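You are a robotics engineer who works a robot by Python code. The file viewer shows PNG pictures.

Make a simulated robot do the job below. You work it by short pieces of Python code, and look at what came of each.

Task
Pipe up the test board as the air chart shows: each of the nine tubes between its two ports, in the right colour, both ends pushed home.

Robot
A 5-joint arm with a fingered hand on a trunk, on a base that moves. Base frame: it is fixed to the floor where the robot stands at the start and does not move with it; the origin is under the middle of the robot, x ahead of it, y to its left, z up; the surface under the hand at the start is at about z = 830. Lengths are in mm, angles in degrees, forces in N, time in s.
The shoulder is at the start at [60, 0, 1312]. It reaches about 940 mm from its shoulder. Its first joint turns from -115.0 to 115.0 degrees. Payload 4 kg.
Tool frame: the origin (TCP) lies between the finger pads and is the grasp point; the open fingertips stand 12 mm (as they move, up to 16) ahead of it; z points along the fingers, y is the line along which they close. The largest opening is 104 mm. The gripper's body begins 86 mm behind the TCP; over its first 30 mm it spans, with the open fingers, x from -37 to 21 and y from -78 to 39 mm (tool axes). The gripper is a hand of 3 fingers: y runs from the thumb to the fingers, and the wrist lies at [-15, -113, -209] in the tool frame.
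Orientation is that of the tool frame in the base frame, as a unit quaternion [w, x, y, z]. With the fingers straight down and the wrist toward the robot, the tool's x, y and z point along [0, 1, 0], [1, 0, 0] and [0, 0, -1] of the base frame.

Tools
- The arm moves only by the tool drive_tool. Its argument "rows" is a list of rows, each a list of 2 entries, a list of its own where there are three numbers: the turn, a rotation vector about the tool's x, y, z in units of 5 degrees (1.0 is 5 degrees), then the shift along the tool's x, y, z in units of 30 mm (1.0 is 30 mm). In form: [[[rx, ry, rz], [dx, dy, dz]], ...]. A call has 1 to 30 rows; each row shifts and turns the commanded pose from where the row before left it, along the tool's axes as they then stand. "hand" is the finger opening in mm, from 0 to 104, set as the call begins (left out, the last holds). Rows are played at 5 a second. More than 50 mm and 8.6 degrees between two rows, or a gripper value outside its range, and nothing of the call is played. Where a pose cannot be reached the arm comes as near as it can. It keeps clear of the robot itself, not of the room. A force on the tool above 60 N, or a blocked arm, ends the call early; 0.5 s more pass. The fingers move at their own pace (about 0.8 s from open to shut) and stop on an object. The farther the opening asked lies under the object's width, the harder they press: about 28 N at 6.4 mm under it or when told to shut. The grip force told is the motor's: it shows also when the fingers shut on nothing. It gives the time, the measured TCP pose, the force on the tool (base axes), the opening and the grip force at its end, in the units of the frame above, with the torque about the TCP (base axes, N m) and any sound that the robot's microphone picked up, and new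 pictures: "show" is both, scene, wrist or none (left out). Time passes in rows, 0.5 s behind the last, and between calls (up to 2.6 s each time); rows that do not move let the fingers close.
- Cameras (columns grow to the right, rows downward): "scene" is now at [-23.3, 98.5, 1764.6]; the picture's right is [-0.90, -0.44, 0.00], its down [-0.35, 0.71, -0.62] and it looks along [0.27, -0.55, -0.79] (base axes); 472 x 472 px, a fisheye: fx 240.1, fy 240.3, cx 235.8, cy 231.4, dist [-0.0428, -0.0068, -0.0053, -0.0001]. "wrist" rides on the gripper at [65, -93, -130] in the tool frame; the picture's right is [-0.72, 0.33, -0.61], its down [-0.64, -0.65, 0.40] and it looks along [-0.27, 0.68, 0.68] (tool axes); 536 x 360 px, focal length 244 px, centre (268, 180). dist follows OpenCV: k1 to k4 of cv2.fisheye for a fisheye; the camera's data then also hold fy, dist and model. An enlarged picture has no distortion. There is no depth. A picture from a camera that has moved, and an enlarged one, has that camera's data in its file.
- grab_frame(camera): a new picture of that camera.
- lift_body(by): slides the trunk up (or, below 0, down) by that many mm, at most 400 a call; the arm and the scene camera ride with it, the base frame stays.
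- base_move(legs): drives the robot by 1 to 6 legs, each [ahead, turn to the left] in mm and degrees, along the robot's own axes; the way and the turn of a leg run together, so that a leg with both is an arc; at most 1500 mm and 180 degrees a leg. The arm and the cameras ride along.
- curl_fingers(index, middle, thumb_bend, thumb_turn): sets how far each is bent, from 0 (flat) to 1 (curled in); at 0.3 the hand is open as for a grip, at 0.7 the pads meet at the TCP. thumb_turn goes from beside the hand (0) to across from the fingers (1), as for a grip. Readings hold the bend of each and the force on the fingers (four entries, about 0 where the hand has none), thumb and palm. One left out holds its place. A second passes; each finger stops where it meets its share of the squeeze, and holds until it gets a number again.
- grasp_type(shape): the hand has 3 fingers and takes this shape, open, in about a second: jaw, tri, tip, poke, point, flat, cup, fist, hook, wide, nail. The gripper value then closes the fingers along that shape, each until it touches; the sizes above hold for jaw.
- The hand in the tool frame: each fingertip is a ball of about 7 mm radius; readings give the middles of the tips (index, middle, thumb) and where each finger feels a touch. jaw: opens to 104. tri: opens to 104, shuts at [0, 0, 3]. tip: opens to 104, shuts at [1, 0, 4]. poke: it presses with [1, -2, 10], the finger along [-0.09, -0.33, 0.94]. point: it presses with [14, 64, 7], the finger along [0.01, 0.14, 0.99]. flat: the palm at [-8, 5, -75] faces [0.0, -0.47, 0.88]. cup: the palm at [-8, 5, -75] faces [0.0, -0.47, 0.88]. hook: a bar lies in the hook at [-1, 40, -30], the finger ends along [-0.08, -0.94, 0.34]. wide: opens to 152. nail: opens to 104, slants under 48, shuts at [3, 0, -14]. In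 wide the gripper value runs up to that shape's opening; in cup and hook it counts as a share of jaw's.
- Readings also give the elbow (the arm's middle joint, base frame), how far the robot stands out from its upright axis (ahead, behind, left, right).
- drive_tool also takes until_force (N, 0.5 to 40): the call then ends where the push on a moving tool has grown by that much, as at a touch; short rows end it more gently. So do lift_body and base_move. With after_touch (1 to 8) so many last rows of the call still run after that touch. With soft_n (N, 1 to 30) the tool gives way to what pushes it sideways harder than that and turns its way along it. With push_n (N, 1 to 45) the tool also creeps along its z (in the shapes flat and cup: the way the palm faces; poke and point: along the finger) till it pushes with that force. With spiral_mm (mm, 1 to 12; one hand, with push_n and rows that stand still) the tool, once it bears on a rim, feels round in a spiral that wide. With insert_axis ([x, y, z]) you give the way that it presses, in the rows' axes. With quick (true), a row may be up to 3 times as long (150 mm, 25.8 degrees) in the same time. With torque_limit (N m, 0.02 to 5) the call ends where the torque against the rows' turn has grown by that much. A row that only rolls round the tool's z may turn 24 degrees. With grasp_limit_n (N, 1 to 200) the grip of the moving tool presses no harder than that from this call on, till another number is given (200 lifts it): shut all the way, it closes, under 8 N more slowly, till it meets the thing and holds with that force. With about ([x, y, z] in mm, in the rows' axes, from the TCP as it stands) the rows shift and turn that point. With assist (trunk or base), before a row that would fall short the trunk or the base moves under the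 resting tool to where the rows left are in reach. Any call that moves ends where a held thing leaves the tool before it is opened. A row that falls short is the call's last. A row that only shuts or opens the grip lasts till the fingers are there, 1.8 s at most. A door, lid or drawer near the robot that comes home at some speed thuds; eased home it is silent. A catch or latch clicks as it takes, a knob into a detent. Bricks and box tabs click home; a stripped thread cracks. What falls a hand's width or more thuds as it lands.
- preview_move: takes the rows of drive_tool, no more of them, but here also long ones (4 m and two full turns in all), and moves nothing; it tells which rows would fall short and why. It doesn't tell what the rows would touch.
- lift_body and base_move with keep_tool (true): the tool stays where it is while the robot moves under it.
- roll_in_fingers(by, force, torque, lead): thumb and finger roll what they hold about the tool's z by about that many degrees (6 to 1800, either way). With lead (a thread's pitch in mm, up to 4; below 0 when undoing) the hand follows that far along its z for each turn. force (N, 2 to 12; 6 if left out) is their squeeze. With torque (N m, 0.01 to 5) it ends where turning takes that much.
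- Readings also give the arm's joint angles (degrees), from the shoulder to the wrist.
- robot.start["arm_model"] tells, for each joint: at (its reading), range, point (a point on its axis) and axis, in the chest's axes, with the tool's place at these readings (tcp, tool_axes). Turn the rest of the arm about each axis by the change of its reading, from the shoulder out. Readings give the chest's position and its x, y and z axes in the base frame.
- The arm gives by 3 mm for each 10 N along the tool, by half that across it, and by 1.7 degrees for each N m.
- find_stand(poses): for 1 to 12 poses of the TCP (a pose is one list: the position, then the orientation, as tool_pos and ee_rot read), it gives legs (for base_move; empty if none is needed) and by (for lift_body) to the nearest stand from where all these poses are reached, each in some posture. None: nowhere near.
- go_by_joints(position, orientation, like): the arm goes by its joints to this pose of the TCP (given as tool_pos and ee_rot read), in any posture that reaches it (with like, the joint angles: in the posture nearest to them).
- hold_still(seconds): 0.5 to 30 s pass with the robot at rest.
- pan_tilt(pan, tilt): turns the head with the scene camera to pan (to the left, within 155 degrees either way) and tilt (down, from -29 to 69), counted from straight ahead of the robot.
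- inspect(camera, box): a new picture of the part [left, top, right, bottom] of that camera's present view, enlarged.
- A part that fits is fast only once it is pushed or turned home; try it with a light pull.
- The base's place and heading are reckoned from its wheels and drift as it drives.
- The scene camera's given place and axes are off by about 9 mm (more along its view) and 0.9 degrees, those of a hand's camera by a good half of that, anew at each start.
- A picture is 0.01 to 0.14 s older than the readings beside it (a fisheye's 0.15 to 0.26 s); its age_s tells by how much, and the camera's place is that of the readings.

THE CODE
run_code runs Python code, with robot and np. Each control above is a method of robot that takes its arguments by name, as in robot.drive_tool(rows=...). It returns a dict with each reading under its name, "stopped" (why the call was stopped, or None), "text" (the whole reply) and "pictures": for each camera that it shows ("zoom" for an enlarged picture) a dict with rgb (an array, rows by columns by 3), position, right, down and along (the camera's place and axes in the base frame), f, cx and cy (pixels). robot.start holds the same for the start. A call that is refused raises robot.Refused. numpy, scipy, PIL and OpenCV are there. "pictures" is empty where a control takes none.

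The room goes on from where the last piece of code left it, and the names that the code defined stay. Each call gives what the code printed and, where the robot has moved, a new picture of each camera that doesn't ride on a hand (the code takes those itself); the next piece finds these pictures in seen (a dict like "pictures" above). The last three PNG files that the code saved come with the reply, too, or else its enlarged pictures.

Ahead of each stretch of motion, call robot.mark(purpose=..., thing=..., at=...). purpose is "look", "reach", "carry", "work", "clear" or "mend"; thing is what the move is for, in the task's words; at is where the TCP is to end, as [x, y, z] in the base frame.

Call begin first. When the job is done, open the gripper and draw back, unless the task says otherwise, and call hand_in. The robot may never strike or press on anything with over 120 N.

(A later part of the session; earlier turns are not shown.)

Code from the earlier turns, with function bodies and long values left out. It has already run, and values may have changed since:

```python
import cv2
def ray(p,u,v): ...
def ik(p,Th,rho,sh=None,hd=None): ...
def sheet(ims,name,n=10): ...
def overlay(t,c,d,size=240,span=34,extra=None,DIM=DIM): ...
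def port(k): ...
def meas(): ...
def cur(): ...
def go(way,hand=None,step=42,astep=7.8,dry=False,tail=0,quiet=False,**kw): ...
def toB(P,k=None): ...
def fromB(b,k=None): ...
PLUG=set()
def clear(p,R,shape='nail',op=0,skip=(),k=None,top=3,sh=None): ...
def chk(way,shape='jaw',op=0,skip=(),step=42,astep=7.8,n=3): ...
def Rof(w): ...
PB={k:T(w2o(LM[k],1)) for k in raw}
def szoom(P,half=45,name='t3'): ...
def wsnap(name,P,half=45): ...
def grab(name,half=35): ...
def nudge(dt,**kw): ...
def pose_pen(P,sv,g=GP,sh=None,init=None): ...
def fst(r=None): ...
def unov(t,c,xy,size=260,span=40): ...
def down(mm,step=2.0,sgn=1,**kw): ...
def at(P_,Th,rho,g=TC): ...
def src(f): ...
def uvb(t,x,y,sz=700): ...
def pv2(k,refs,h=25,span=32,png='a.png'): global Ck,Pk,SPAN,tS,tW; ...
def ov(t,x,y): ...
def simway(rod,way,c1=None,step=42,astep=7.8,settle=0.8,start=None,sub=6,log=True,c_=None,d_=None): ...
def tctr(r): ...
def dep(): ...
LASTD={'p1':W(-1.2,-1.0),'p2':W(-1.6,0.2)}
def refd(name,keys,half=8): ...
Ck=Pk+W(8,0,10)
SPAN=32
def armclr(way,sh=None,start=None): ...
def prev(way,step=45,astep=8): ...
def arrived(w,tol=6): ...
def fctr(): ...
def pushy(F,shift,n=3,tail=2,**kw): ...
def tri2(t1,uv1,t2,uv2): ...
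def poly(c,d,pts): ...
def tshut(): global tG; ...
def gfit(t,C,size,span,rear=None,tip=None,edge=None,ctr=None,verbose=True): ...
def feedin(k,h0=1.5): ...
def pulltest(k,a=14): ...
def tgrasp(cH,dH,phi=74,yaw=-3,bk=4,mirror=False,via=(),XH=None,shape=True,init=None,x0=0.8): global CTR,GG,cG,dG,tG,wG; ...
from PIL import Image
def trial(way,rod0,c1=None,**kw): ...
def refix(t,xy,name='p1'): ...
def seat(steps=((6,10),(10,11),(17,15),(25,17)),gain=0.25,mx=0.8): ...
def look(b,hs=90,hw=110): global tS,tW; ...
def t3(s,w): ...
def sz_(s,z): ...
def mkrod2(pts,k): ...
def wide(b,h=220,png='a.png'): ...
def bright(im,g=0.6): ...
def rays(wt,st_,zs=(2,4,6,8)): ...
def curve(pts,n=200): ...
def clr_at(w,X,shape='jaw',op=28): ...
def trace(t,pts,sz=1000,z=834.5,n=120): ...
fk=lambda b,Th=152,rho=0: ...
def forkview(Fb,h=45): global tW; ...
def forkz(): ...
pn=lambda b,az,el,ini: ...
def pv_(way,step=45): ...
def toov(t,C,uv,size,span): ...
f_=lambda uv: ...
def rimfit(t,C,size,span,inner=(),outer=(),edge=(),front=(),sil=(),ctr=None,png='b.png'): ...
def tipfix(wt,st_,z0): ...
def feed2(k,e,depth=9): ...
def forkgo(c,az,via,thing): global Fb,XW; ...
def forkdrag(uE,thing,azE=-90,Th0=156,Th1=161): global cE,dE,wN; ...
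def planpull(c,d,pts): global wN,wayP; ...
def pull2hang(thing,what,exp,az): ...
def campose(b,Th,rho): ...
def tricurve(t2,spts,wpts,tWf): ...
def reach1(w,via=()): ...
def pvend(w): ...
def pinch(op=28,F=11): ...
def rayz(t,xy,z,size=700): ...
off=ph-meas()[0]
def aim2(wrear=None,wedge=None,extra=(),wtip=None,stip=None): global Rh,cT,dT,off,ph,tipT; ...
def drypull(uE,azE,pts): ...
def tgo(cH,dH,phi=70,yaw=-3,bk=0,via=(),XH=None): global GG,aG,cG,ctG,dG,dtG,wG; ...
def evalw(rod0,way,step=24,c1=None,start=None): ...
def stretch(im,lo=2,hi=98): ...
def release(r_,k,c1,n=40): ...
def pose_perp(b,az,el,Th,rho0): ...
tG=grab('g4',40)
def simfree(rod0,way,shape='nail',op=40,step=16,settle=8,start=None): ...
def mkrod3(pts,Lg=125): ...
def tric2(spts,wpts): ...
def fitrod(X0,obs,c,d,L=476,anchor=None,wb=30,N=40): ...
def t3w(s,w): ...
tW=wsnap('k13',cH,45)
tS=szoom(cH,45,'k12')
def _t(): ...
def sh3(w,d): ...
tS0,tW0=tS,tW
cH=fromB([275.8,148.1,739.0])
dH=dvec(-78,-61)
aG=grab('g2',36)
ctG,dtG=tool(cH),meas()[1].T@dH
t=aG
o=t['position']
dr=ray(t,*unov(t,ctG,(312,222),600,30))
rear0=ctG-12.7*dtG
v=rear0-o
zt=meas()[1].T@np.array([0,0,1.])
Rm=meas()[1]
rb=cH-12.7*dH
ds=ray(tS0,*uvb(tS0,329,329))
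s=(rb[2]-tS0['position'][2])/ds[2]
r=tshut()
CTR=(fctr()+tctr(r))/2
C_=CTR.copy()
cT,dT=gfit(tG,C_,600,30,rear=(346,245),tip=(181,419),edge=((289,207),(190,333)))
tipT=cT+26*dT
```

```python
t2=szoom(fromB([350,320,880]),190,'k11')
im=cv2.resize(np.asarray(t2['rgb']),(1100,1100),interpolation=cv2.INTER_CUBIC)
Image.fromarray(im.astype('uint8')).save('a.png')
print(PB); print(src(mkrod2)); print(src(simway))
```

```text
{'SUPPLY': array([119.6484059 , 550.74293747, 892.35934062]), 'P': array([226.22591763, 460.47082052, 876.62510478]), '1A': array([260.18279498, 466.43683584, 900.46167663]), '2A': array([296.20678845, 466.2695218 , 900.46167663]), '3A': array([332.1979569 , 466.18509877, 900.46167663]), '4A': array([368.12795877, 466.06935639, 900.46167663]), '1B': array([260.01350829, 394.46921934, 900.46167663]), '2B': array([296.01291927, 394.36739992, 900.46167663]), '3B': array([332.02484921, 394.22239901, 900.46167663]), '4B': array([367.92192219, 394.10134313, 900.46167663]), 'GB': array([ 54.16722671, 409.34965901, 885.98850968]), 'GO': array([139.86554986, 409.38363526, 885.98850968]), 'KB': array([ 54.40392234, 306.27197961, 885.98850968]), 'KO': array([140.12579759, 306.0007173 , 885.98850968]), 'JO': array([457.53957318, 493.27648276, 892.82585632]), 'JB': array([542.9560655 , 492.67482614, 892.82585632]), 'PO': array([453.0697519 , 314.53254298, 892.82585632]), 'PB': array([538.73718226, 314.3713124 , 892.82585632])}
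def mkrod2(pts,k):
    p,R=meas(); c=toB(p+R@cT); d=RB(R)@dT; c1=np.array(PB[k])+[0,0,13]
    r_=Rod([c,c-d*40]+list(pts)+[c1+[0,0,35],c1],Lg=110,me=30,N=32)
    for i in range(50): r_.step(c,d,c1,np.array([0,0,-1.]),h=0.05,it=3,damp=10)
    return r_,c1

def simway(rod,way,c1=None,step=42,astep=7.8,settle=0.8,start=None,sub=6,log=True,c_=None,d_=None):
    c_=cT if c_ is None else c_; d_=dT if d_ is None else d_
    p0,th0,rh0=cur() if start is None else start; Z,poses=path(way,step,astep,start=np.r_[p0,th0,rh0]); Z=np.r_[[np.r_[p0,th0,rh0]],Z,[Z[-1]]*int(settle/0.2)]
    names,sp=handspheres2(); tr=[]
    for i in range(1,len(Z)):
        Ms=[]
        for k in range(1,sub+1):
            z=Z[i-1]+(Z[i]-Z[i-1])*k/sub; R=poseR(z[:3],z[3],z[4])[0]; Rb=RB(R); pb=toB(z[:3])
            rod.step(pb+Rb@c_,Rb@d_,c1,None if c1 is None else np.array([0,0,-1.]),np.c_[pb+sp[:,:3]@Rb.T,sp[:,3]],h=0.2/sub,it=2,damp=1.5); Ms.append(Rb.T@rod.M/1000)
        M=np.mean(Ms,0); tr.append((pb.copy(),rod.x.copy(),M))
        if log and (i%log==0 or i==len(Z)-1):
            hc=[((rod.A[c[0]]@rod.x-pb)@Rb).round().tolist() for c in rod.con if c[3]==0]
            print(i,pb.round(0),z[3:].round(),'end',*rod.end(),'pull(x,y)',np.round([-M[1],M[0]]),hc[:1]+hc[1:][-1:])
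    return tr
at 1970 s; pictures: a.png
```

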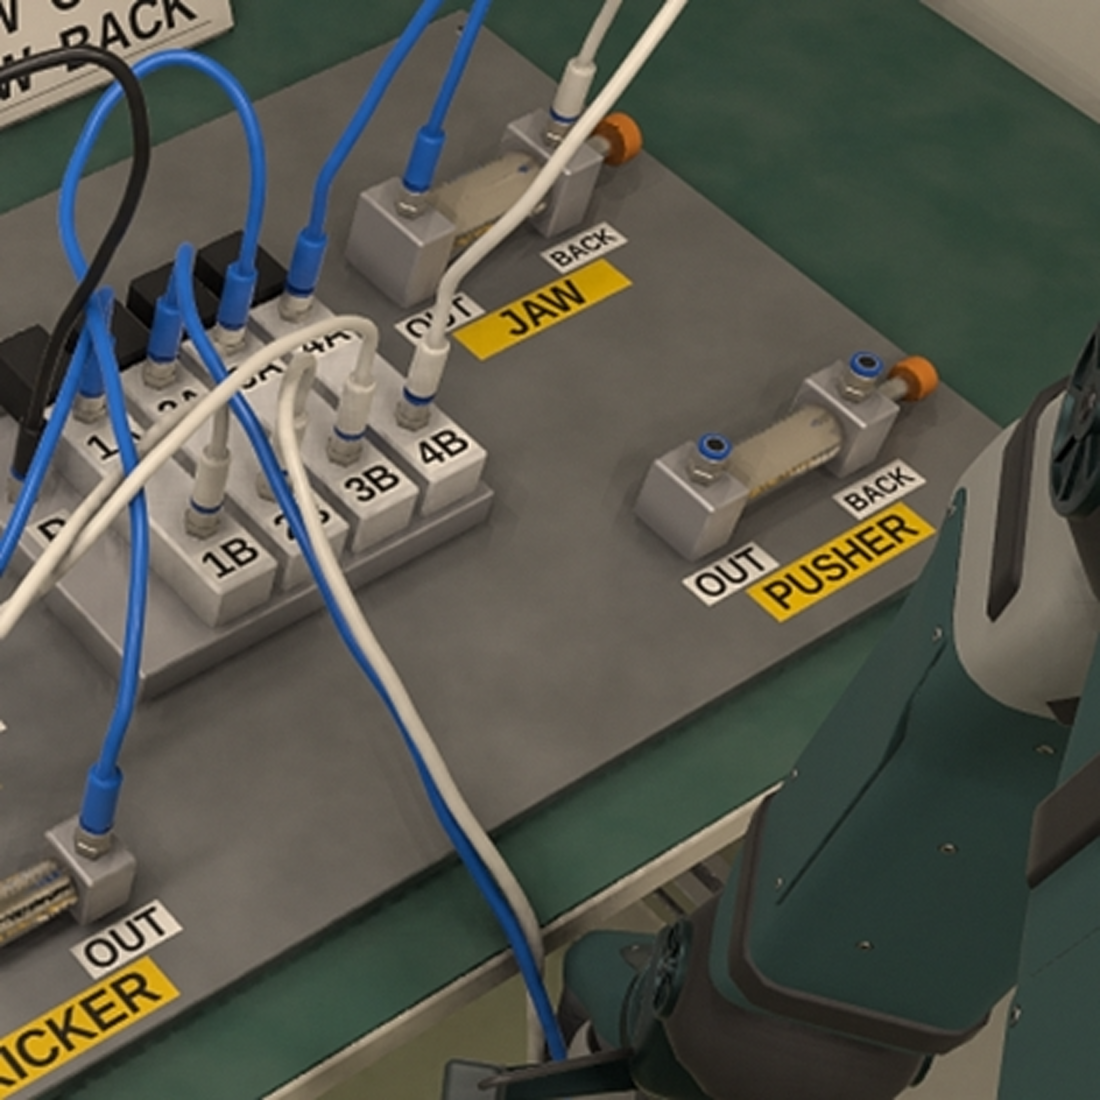

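```python
Pk=port('PO'); wp=pose_pen(Pk+[0,0,16],dT,tipT,init=(143,10)); print(toB(wp[0]).round(),np.round(wp[1:]),ik(*wp).round(),clear(wp[0],Rof(wp),'jaw',0,skip=('PO',)))
print(toB(cur()[0]).round(),cur()[1:])
Bw=lambda u,v,z,th,rh:(fromB([u,v,z]),th,rh)
way=[Bw(277,142,775,153,-8),Bw(280,138,840,149,-4),Bw(290,170,925,146,0),Bw(345,225,975,143,6),Bw(425,295,968,wp[1],wp[2]),wp]
chk(way,skip=('PO',),step=26); armclr(way); print(pv_(way,26))
rod,c1=mkrod2([[268,207,838],[275,260,848],[280,330,870],[282,390,935],[292,445,965]],'2A')
print(rod.x[::3].round())
tr=simway(rod,way,c1,step=26,log=2)
```

```text
[451. 310. 941.] [136.  20.] [11. 57. 78.  1. 20.] [('middle-pusher', 55.6), ('middle-PB', 70.9), ('thumb-board', 88.6)]
[275. 149. 742.] (np.float64(154.80645608104902), np.float64(-9.650831827749936))
18 rows; least [(9.7, 'palm-table', 0), (21.0, 'index-table', 1), (29.0, 'index-table', 2)] IK bad [] q end [11. 57. 78.  1. 20.]
arm clearance [(111, [275.0, 149.0, 742.0]), (116, [275.0, 148.0, 747.0])]
(18, 'every row is in reach')
[[275. 151. 735.]
 [273. 171. 775.]
 [268. 193. 813.]
 [264. 218. 850.]
 [262. 246. 885.]
 [262. 276. 917.]
 [265. 310. 947.]
 [270. 347. 970.]
 [279. 389. 981.]
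 [288. 432. 974.]
 [295. 462. 943.]]
2 [277. 141. 780.] [153.  -8.] end [296. 466. 913.] [ 68. -89.] pull(x,y) [5. 1.] []
4 [280. 138. 831.] [149.  -5.] end [296. 466. 913.] [ 60. -89.] pull(x,y) [ 6. -0.] []
6 [282. 147. 881.] [148.  -2.] end [296. 466. 913.] [ 50. -89.] pull(x,y) [ 6. -1.] []
8 [290. 170. 926.] [146.   0.] end [296. 466. 913.] [ 18. -90.] pull(x,y) [ 6. -2.] []
10 [315. 198. 960.] [145.   3.] end [296. 466. 913.] [-11. -89.] pull(x,y) [ 6. -4.] []
12 [351. 230. 975.] [143.   7.] end [296. 466. 913.] [-32. -89.] pull(x,y) [ 4. -4.] []
14 [388. 266. 973.] [138.  15.] end [296. 466. 913.] [-63. -90.] pull(x,y) [ 2. -1.] []
16 [428. 297. 967.] [136.  20.] end [296. 466. 913.] [-84. -90.] pull(x,y) [2. 2.] []
18 [451. 310. 941.] [136.  20.] end [296. 466. 913.] [-98. -90.] pull(x,y) [1. 4.] []
20 [451. 310. 941.] [136.  20.] end [296. 466. 913.] [-103.  -90.] pull(x,y) [2. 5.] []
22 [451. 310. 941.] [136.  20.] end [296. 466. 913.] [-99. -90.] pull(x,y) [1. 5.] []
at 1970 s; pictures: scene
```

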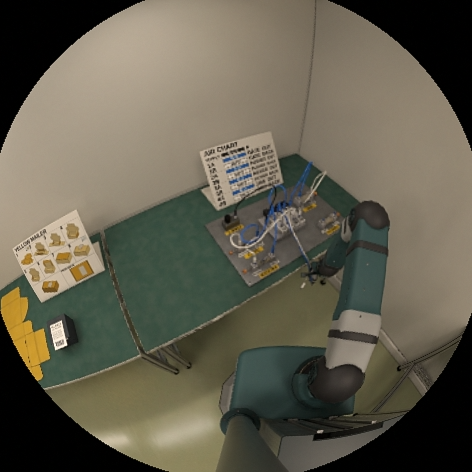

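```python
robot.mark(purpose='carry',thing='blue tube from 2A to PUSHER OUT',at=[float(x) for x in wp[0]])
r=go(way[:4],step=26); fst(r)
wide([330,280,900],200)
```

```text
t 1972.5 uvz [383.5 215.6 974.7] Th 143.0 rho 5.9 off -0.12 F [-0.3 -0.6 -0.5] gap 1.8 grip 7.4 sh [ -81. -151. 1197.] hd 46.2 q [  9.7  37.3 106.4  -0.6   5.7] None
  err [-0.2 -0.7 -1.4] 0.20 deg ff [5.5 3.2 0.  0.1 5.3 0. ] [[7.2, 5.6, 3.4], [-3.8, 3.2, 3.8], [0.9, -2.6, 2.4]]
t 1972.5 bend [0.67, 0.71, 0.69, 1.0] tips [[10.4, 9.5, 5.1], [-8.3, 3.8, 1.4], [-0.8, -9.5, 1.9]] ff [5.5, 3.2, 5.3, 0.0] gap 1.8 grip 7.4 ([[7.2, 5.6, 3.4], [-3.8, 3.2, 3.8], [0.9, -2.6, 2.4]], None)
at 1973 s; pictures: scene, a.png
```

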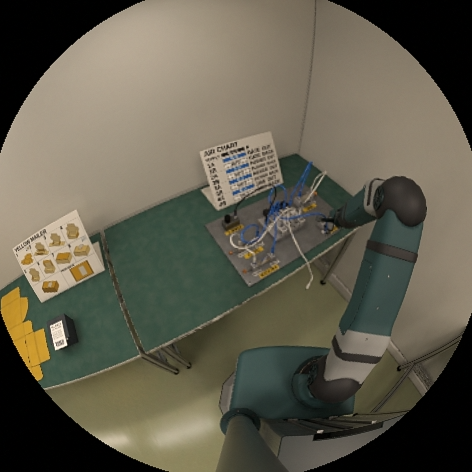

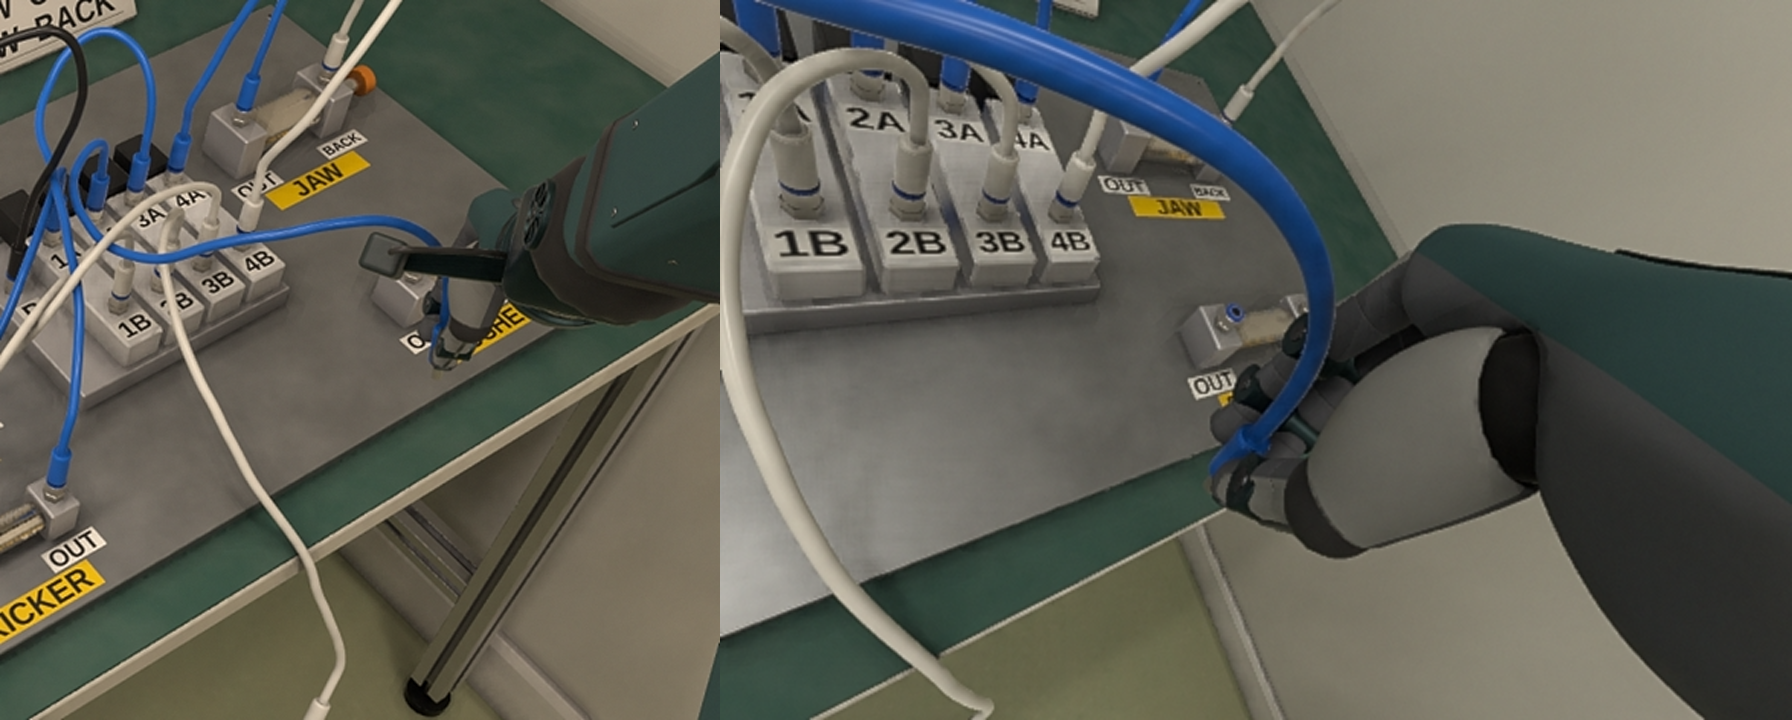

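```python
tG=grab('g4',32); C_=cT.copy()
sheet([overlay(tG,cT,dT,600,30,extra=[(cT-12.7*dT,0.4)])],'a.png',1)
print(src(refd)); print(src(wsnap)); print(LASTD); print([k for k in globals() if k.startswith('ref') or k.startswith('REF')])
```

```text
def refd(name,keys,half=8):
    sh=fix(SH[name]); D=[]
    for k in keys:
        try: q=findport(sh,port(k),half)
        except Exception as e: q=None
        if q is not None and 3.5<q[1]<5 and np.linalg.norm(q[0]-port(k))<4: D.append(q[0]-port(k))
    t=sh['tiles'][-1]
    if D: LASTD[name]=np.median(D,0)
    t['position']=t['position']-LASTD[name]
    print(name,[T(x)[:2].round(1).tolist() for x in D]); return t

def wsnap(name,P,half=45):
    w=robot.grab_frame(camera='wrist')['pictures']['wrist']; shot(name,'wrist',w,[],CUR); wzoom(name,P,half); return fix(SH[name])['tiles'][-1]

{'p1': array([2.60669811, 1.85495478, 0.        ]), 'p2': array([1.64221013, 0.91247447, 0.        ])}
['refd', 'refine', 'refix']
at 1973 s; pictures: a.png
```

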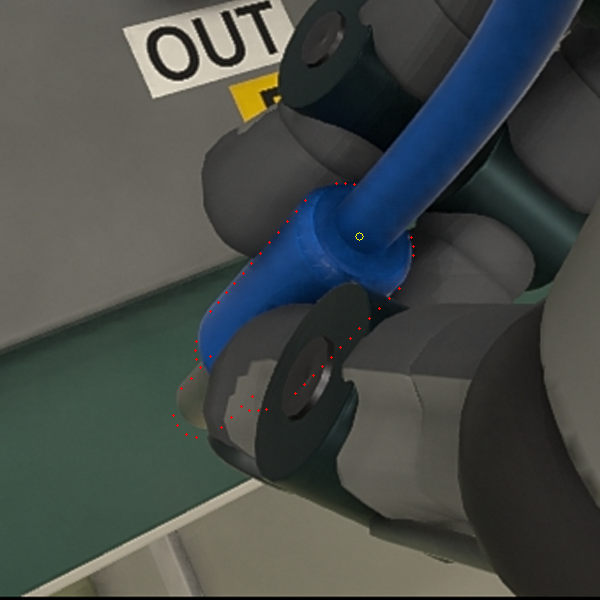

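```python
w2=way[4:]; assert prev(w2)
r=go(w2,step=26,tail=2); fst(r); print(arrived(wp))
pv2('PO',('PO',),h=22,span=36)
```

```text
5 every row is in reach
t 1974.4 uvz [495.1 293.4 942. ] Th 135.6 rho 19.6 off 0.09 F [ 0.3 -0.1 -0.9] gap 1.8 grip 6.7 sh [ -81. -151. 1197.] hd 46.2 q [10.5 56.8 78.1  0.7 19.6] None
  err [ 0.2 -0.9  0.2] 0.11 deg ff [5.5 3.5 0.  0.  5.2 0.1] [[6.7, 6.3, 3.6], [-4.3, 3.3, 3.5], [1.2, -3.5, 2.7]]
t 1974.4 bend [0.67, 0.71, 0.69, 1.0] tips [[10.4, 9.5, 5.1], [-8.3, 3.8, 1.4], [-1.0, -7.7, 1.9]] ff [5.5, 3.5, 5.2, 0.1] gap 1.8 grip 6.7 ([[6.7, 6.3, 3.6], [-4.3, 3.3, 3.5], [1.2, -3.5, 2.7]], None)
True
p1 [[-0.1, 2.3]]
p2 [[-2.3, 1.3]]
at 1975 s; pictures: scene, a.png
```

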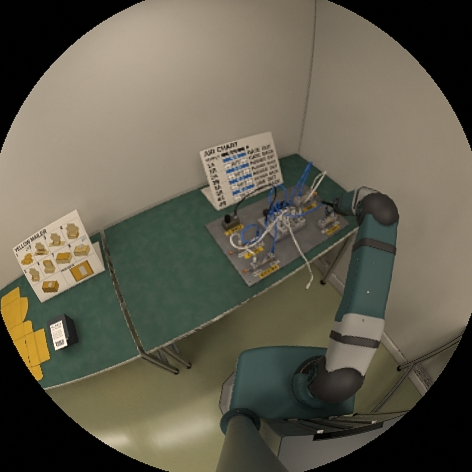

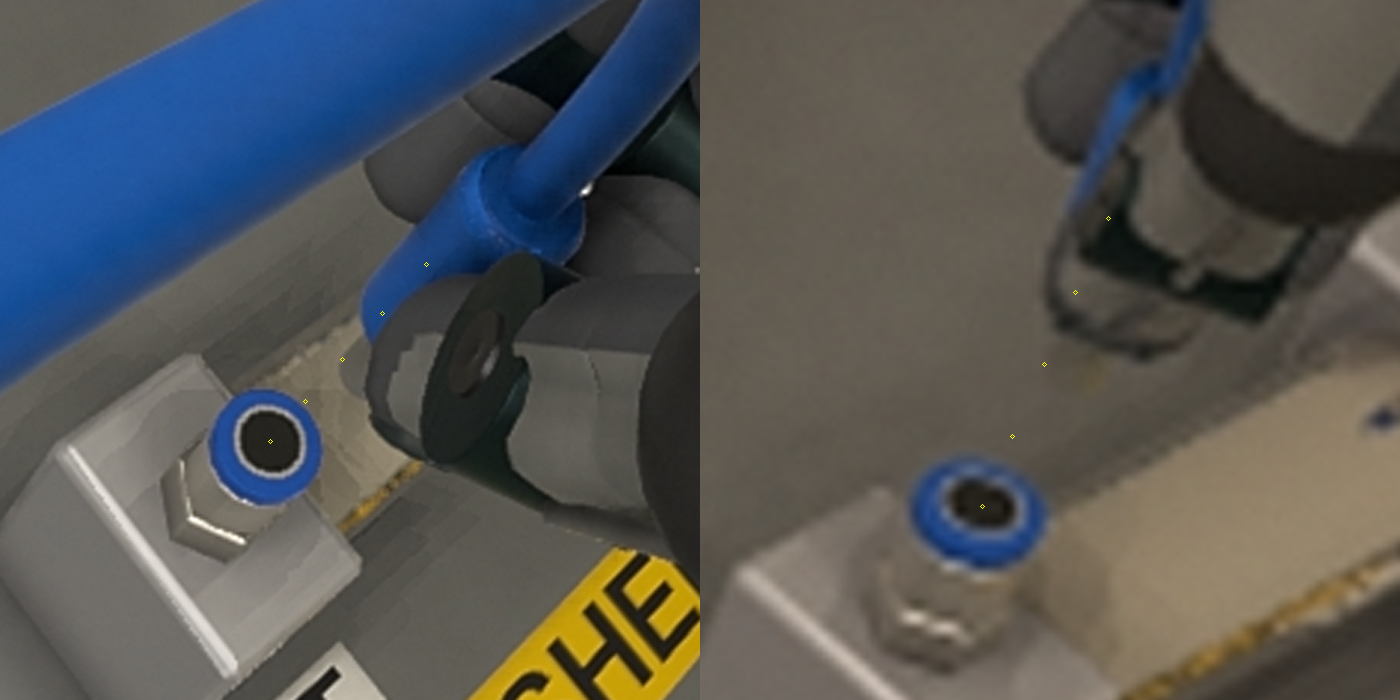

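```python
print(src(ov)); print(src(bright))
def ce(t,box,size=700,span=None):
    im=overlay(t,Ck,None,700,SPAN); a=im[box[1]:box[3],box[0]:box[2]].astype(float); lo,hi=np.percentile(a,[2,98]); a=np.clip((a-lo)/(hi-lo),0,1)*255
    return cv2.resize(a.astype('uint8'),(600,600),interpolation=cv2.INTER_CUBIC)
sheet([ce(tW,(280,290,430,440)),ce(tS,(320,300,470,450))],'b.png',2)
```

```text
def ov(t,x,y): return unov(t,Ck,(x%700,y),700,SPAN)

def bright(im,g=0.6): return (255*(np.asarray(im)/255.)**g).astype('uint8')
at 1975 s; pictures: b.png
```

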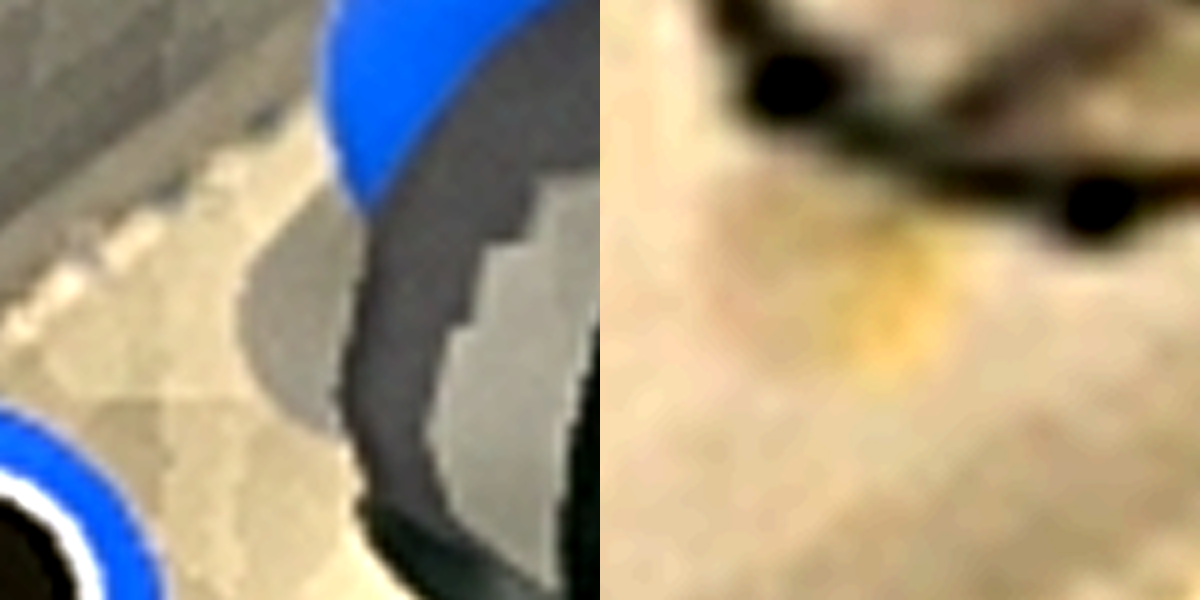

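```python
CTR=(fctr()+tctr(r))/2; print(CTR.round(1))
cT,dT=aim2((534,205),((472,165),(368,280)),wtip=(367,373),stip=(1073,379)); tipT=cT+26*dT
print(off.round(1))
```

```text
[2.1 2.6 3.3]
cT [1.9 2.6 5.6] dT [-0.24 -0.02  0.97] tip-port [ 1.9 -2.5 18.8] lean [ 0.07  0.03 -1.  ] cost 0.5
[-2.   0.9  1.5]
at 1975 s; pictures: b.png
```

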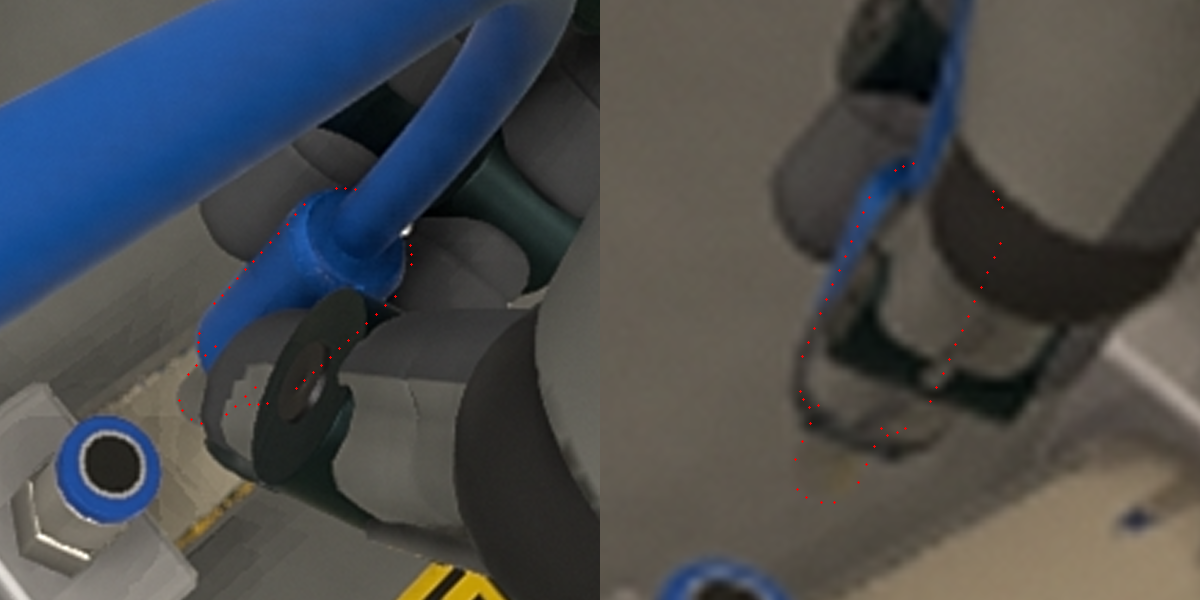

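```python
w=pose_pen(Pk-off+[0,0,4.0],dT,tipT,init=cur()[1:]); print(np.round(w[1:]),toB(w[0]).round(1))
assert prev([w])
r=go([w],step=6,astep=3,tail=2); fst(r)
pv2('PO',('PO',),h=8,span=22); print(dep())
```

```text
[140.  21.] [451.6 312.5 926.6]
1 every row is in reach
t 1975.8 uvz [495.1 297.5 928.8] Th 139.6 rho 21.3 off -0.13 F [-0.1 -0.3 -0.7] gap 0.1 grip 7.1 sh [ -81. -151. 1197.] hd 46.2 q [10.4 59.7 73.   6.8 21.3] None
  err [0.6 0.5 1.1] 0.25 deg ff [6.  3.1 0.  0.  6.  0.1] [[7.5, 6.3, 3.9], [-4.2, 3.5, 4.8], [0.4, -3.4, 3.3]]
t 1975.8 bend [0.66, 0.71, 0.7, 1.0] tips [[10.4, 9.5, 5.1], [-9.2, 3.7, 3.1], [0.6, -7.4, 2.2]] ff [6.0, 3.1, 6.0, 0.1] gap 0.1 grip 7.1 ([[7.5, 6.3, 3.9], [-4.2, 3.5, 4.8], [0.4, -3.4, 3.3]], None)
p1 []
p2 [[-2.1, 1.2]]
[0.7 0.5 5.1]
at 1976 s; pictures: scene, a.png
```

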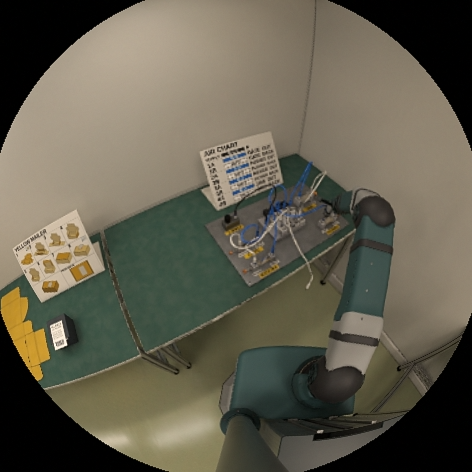

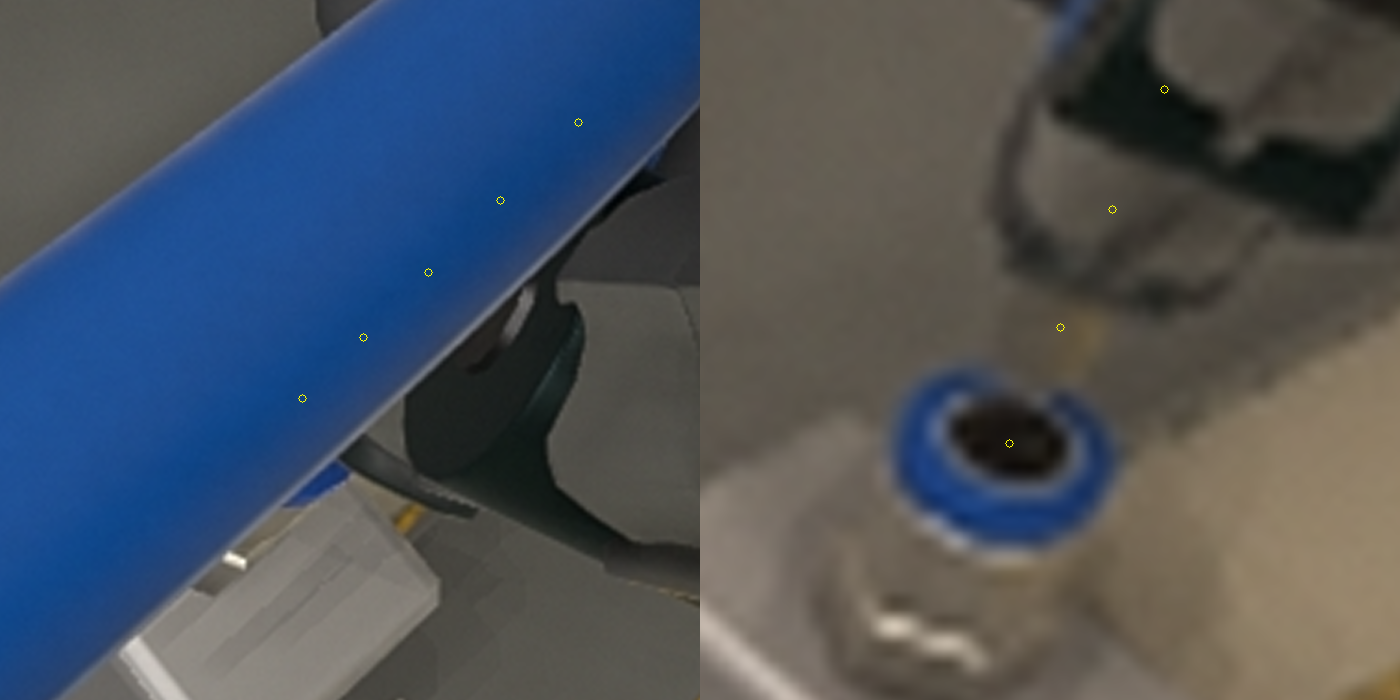

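```python
sheet([ce(tS,(240,260,440,460))],'b.png',1)
for z0 in (5.1,6,7): e=tipfix(None,(1038,361),z0)
```

```text
tip [1.6 1.1 5.1] cost 0.0
tip [0.7 0.7 6. ] cost 0.0
tip [-0.3  0.3  7. ] cost 0.0
at 1976 s; pictures: b.png
```

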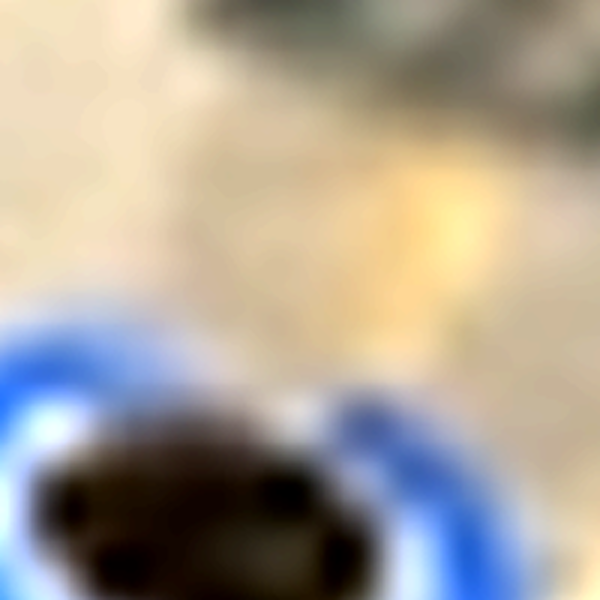

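```python
e=tipfix(None,(1039,362),5.9)
r=feed2('PO',e)
pv2('PO',('PO',),h=8,span=22)
```

```text
tip [0.8 0.7 5.9] cost 0.0
[-0.3 -0.1 -2.1] [-0.8  0.1  0.5] stopped in row 4: the force on the tool changed by as much as was asked; the commanded pose now lies on the row's line, as far along as the tool got
t 1978.0 bend [0.66, 0.71, 0.7, 1.0] tips [[10.4, 9.5, 5.1], [-9.0, 3.2, 2.7], [0.6, -7.4, 2.2]] ff [6.5, 3.7, 6.2, 0.0] gap 0.1 grip 6.9 ([[7.4, 6.1, 3.9], [-4.7, 2.7, 3.8], [0.6, -2.1, 3.3]], "stopped in row 4: the force on the tool changed by as much as was asked; the commanded pose now lies on the row's line, as far along as the tool got")
p1 []
p2 [[-2.2, 1.3]]
at 1978 s; pictures: scene, a.png
```

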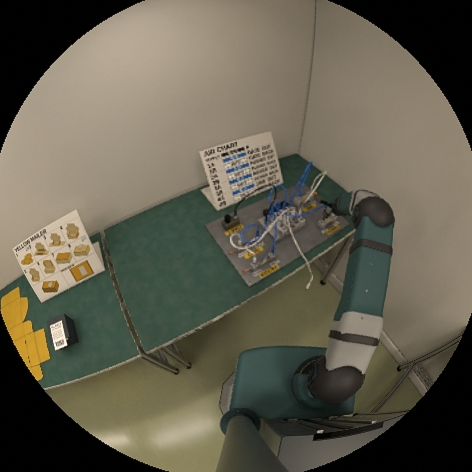

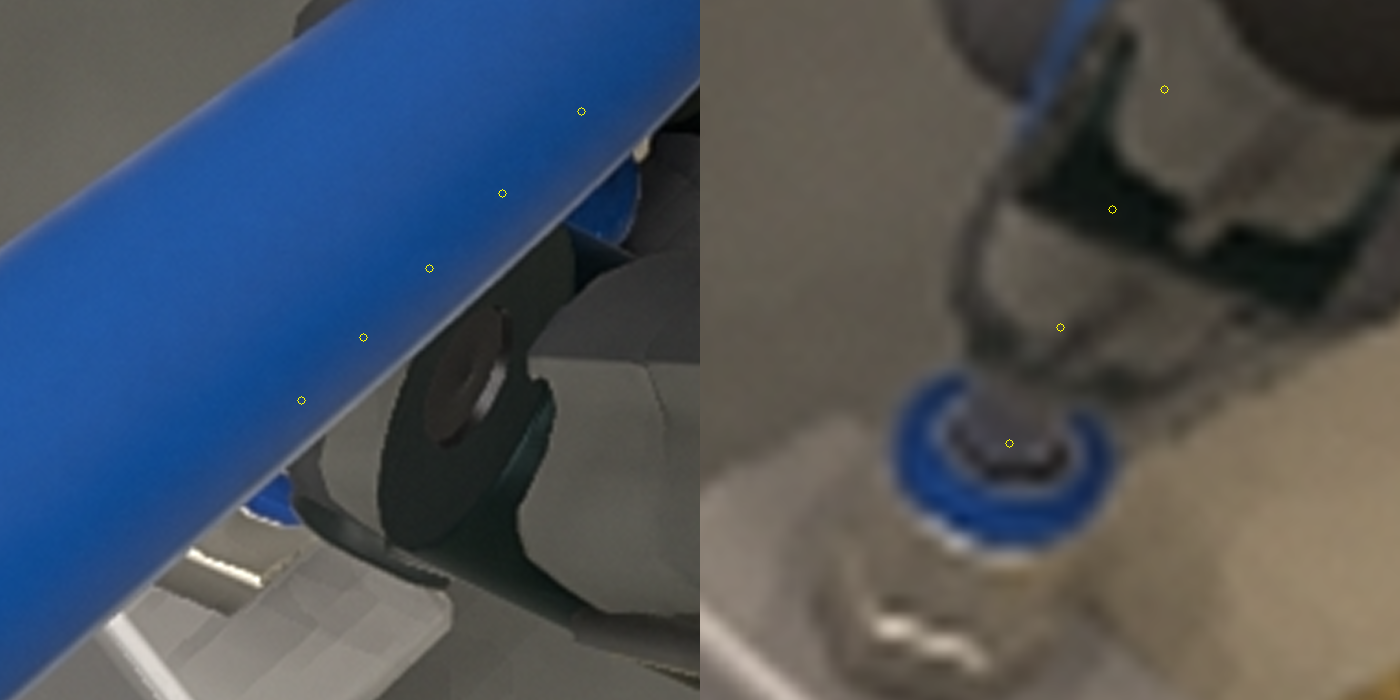

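```python
r=seat(steps=((7,9),(12,11),(18,12)))
pv2('PO',('PO',),h=12,span=28)
```

```text
[-0.1 -0.2 -7.5] [-0.6 -0.4  3. ] None []
t 1979.4 bend [0.65, 0.72, 0.7, 1.0] tips [[9.3, 9.6, 5.0], [-9.2, 2.0, 2.3], [0.1, -7.5, 1.7]] ff [8.4, 5.2, 7.9, 0.1] gap 0.2 grip 8.8 ([[7.2, 8.3, 3.6], [-5.6, 2.9, 4.6], [0.3, -2.3, 2.8]], None)
[ -0.7  -1.  -10.8] [-1.2 -0.7  9.4] None []
t 1980.7 bend [0.66, 0.72, 0.69, 1.0] tips [[10.2, 9.9, 4.8], [-9.1, 0.8, 2.3], [0.1, -7.5, 1.7]] ff [10.5, 7.3, 11.9, 0.0] gap 0.1 grip 10.9 ([[7.3, 6.8, 3.3], [-5.1, 2.5, 4.4], [-0.3, -2.4, 3.1]], None)
[ -0.7  -0.9 -17.3] [-2.2 -2.6 12.7] None []
t 1982.1 bend [0.66, 0.72, 0.69, 1.0] tips [[9.3, 8.8, 4.3], [-7.8, 0.4, 0.9], [0.1, -7.5, 1.7]] ff [11.3, 9.0, 13.7, 0.0] gap 0.0 grip 12.2 ([[6.7, 7.4, 4.7], [-4.5, 2.5, 3.5], [-0.2, -1.8, 3.3]], None)
p1 []
p2 []
at 1982 s; pictures: scene, a.png
```

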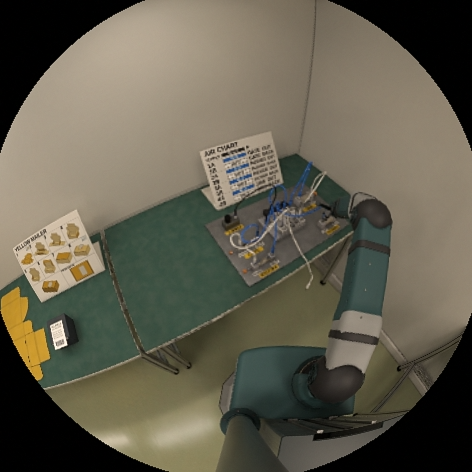

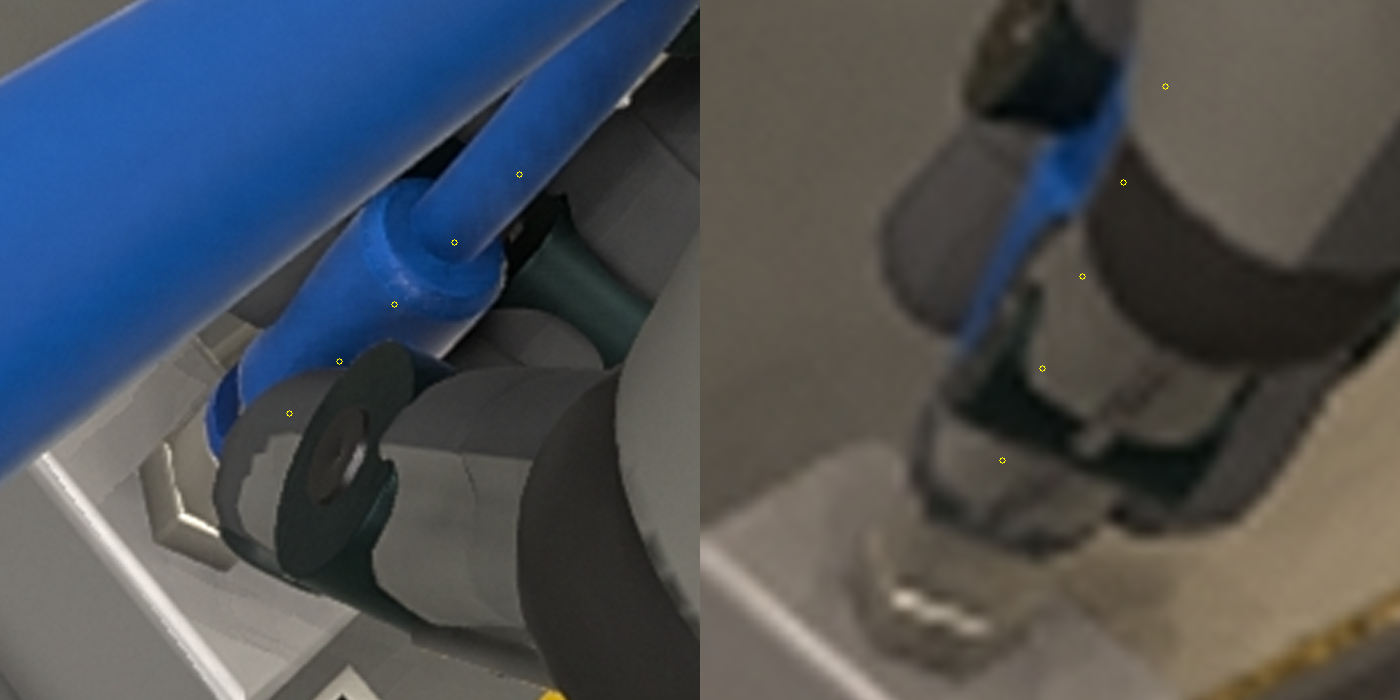

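```python
f=np.array(r['wrist_force']); f[2]=0; print(meas()[1].T@f)
r=pushy(21,f/np.linalg.norm(f)*0.8,n=2,tail=3,grasp_limit_n=15)
pv2('PO',('PO',),h=12,span=28)
```

```text
[-1.72161103 -2.93944444 -0.5056895 ]
[ -0.6  -1.  -25.1] [-2.5 -2.5 16.6] None ['heard: snap']
t 1983.5 bend [0.67, 0.73, 0.7, 1.0] tips [[11.3, 9.3, 5.2], [-9.2, 0.7, 0.2], [0.1, -7.5, 1.7]] ff [14.4, 11.7, 17.1, 0.1] gap 0.0 grip 15.4 ([[7.7, 7.0, 4.8], [-3.9, 2.4, 2.8], [0.3, -1.6, 2.9]], None)
p1 []
p2 []
at 1983 s; pictures: scene, a.png
```

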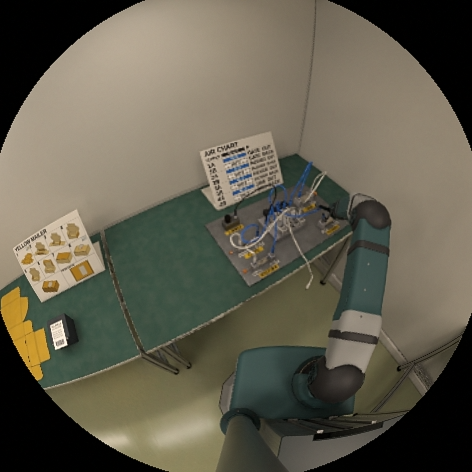

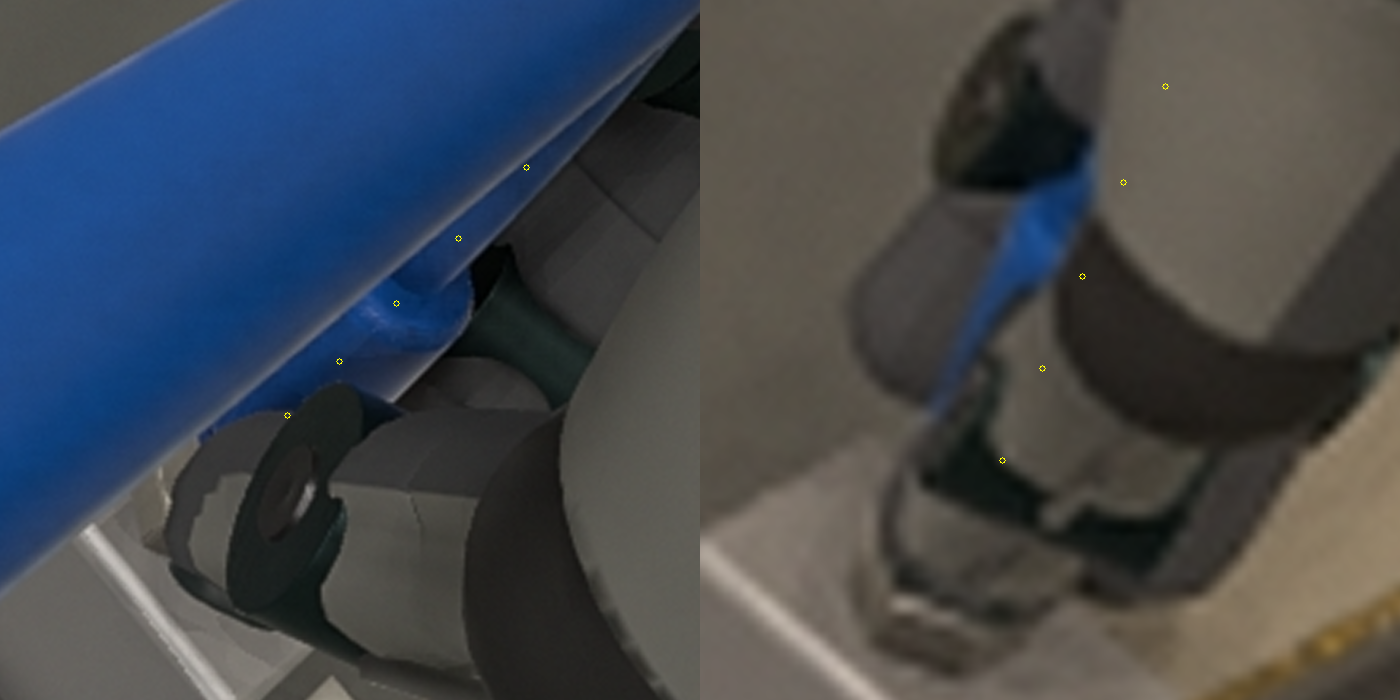

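```python
im=pulltest('PO',12)
wide([370,330,950],200)
```

```text
pull dz 2.3 [-1.1  0.3 -2.4] None
pull dz 2.6 [-0.2  0.1 -1.1] stopped in row 2: the force on the tool changed by as much as was asked; the commanded pose now lies on the row's line, as far along as the tool got
t 1985.7 bend [0.66, 0.72, 0.7, 1.0] tips [[10.3, 9.6, 4.6], [-8.7, 0.9, 1.5], [-0.4, -7.0, 3.1]] ff [11.3, 8.8, 10.4, 0.0] gap 0.0 grip 11.8 ([[8.3, 7.6, 3.5], [-4.3, 1.3, 3.5], [0.0, -2.4, 2.8]], "stopped in row 2: the force on the tool changed by as much as was asked; the commanded pose now lies on the row's line, as far along as the tool got")
at 1986 s; pictures: scene, a.png
```

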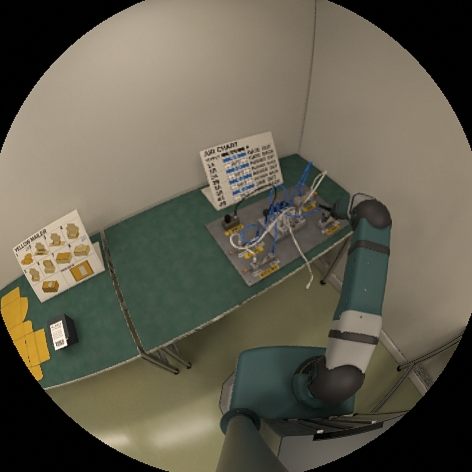

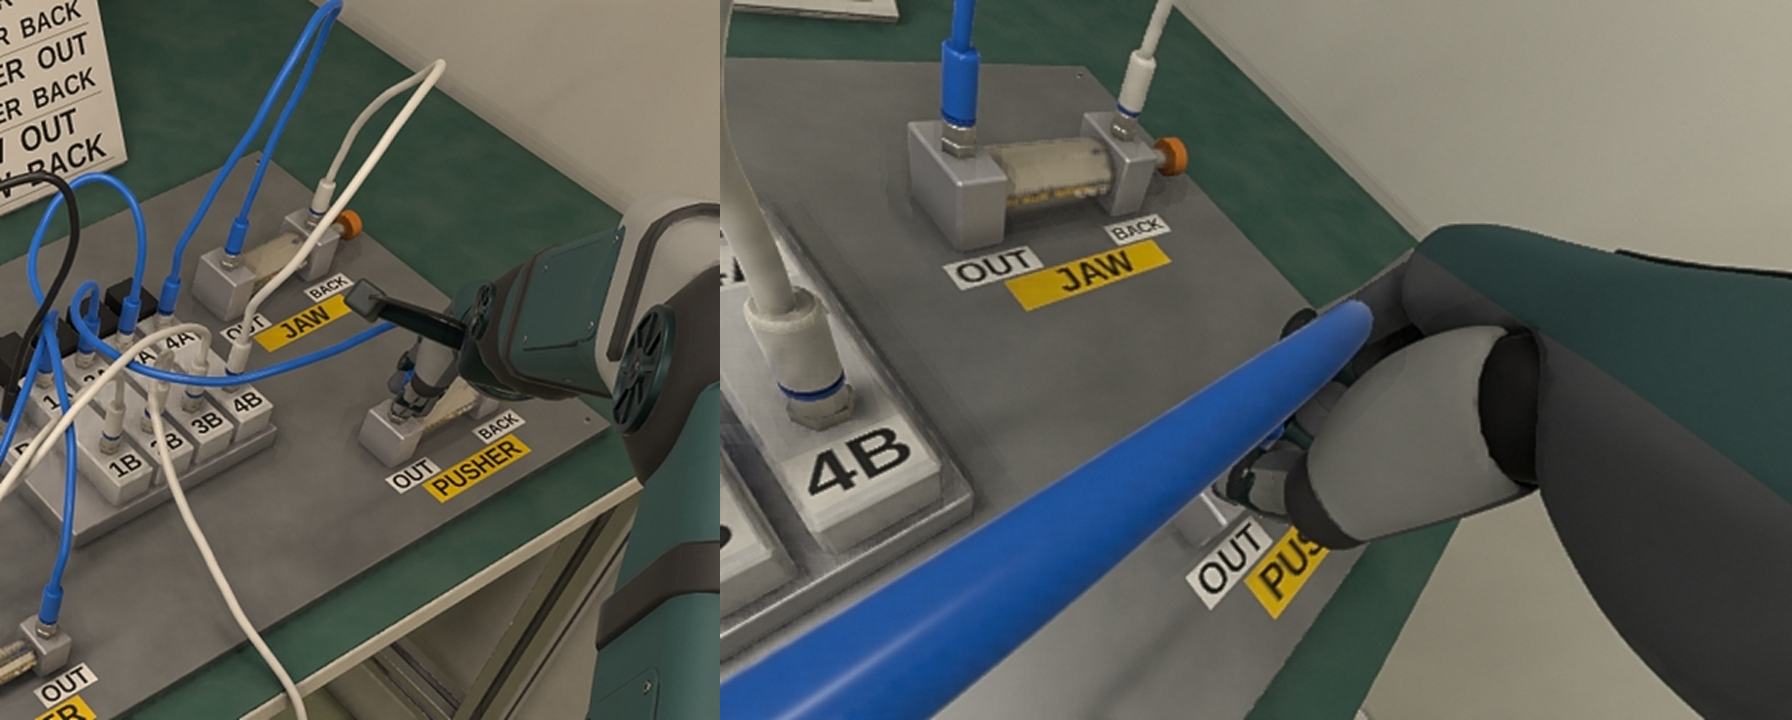

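```python
PLUG.add('PO')
tS=szoom(fromB([280,165,750]),90,'k9')
Image.fromarray(cv2.resize(np.asarray(tS['rgb']),(900,900),interpolation=cv2.INTER_CUBIC).astype('uint8')).save('a.png')
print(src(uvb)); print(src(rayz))
```

```text
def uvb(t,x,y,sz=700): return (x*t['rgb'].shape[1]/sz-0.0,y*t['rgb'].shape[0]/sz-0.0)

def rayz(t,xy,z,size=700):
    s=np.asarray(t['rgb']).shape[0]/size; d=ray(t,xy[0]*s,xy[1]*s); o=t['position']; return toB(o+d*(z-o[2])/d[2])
at 1986 s; pictures: a.png
```

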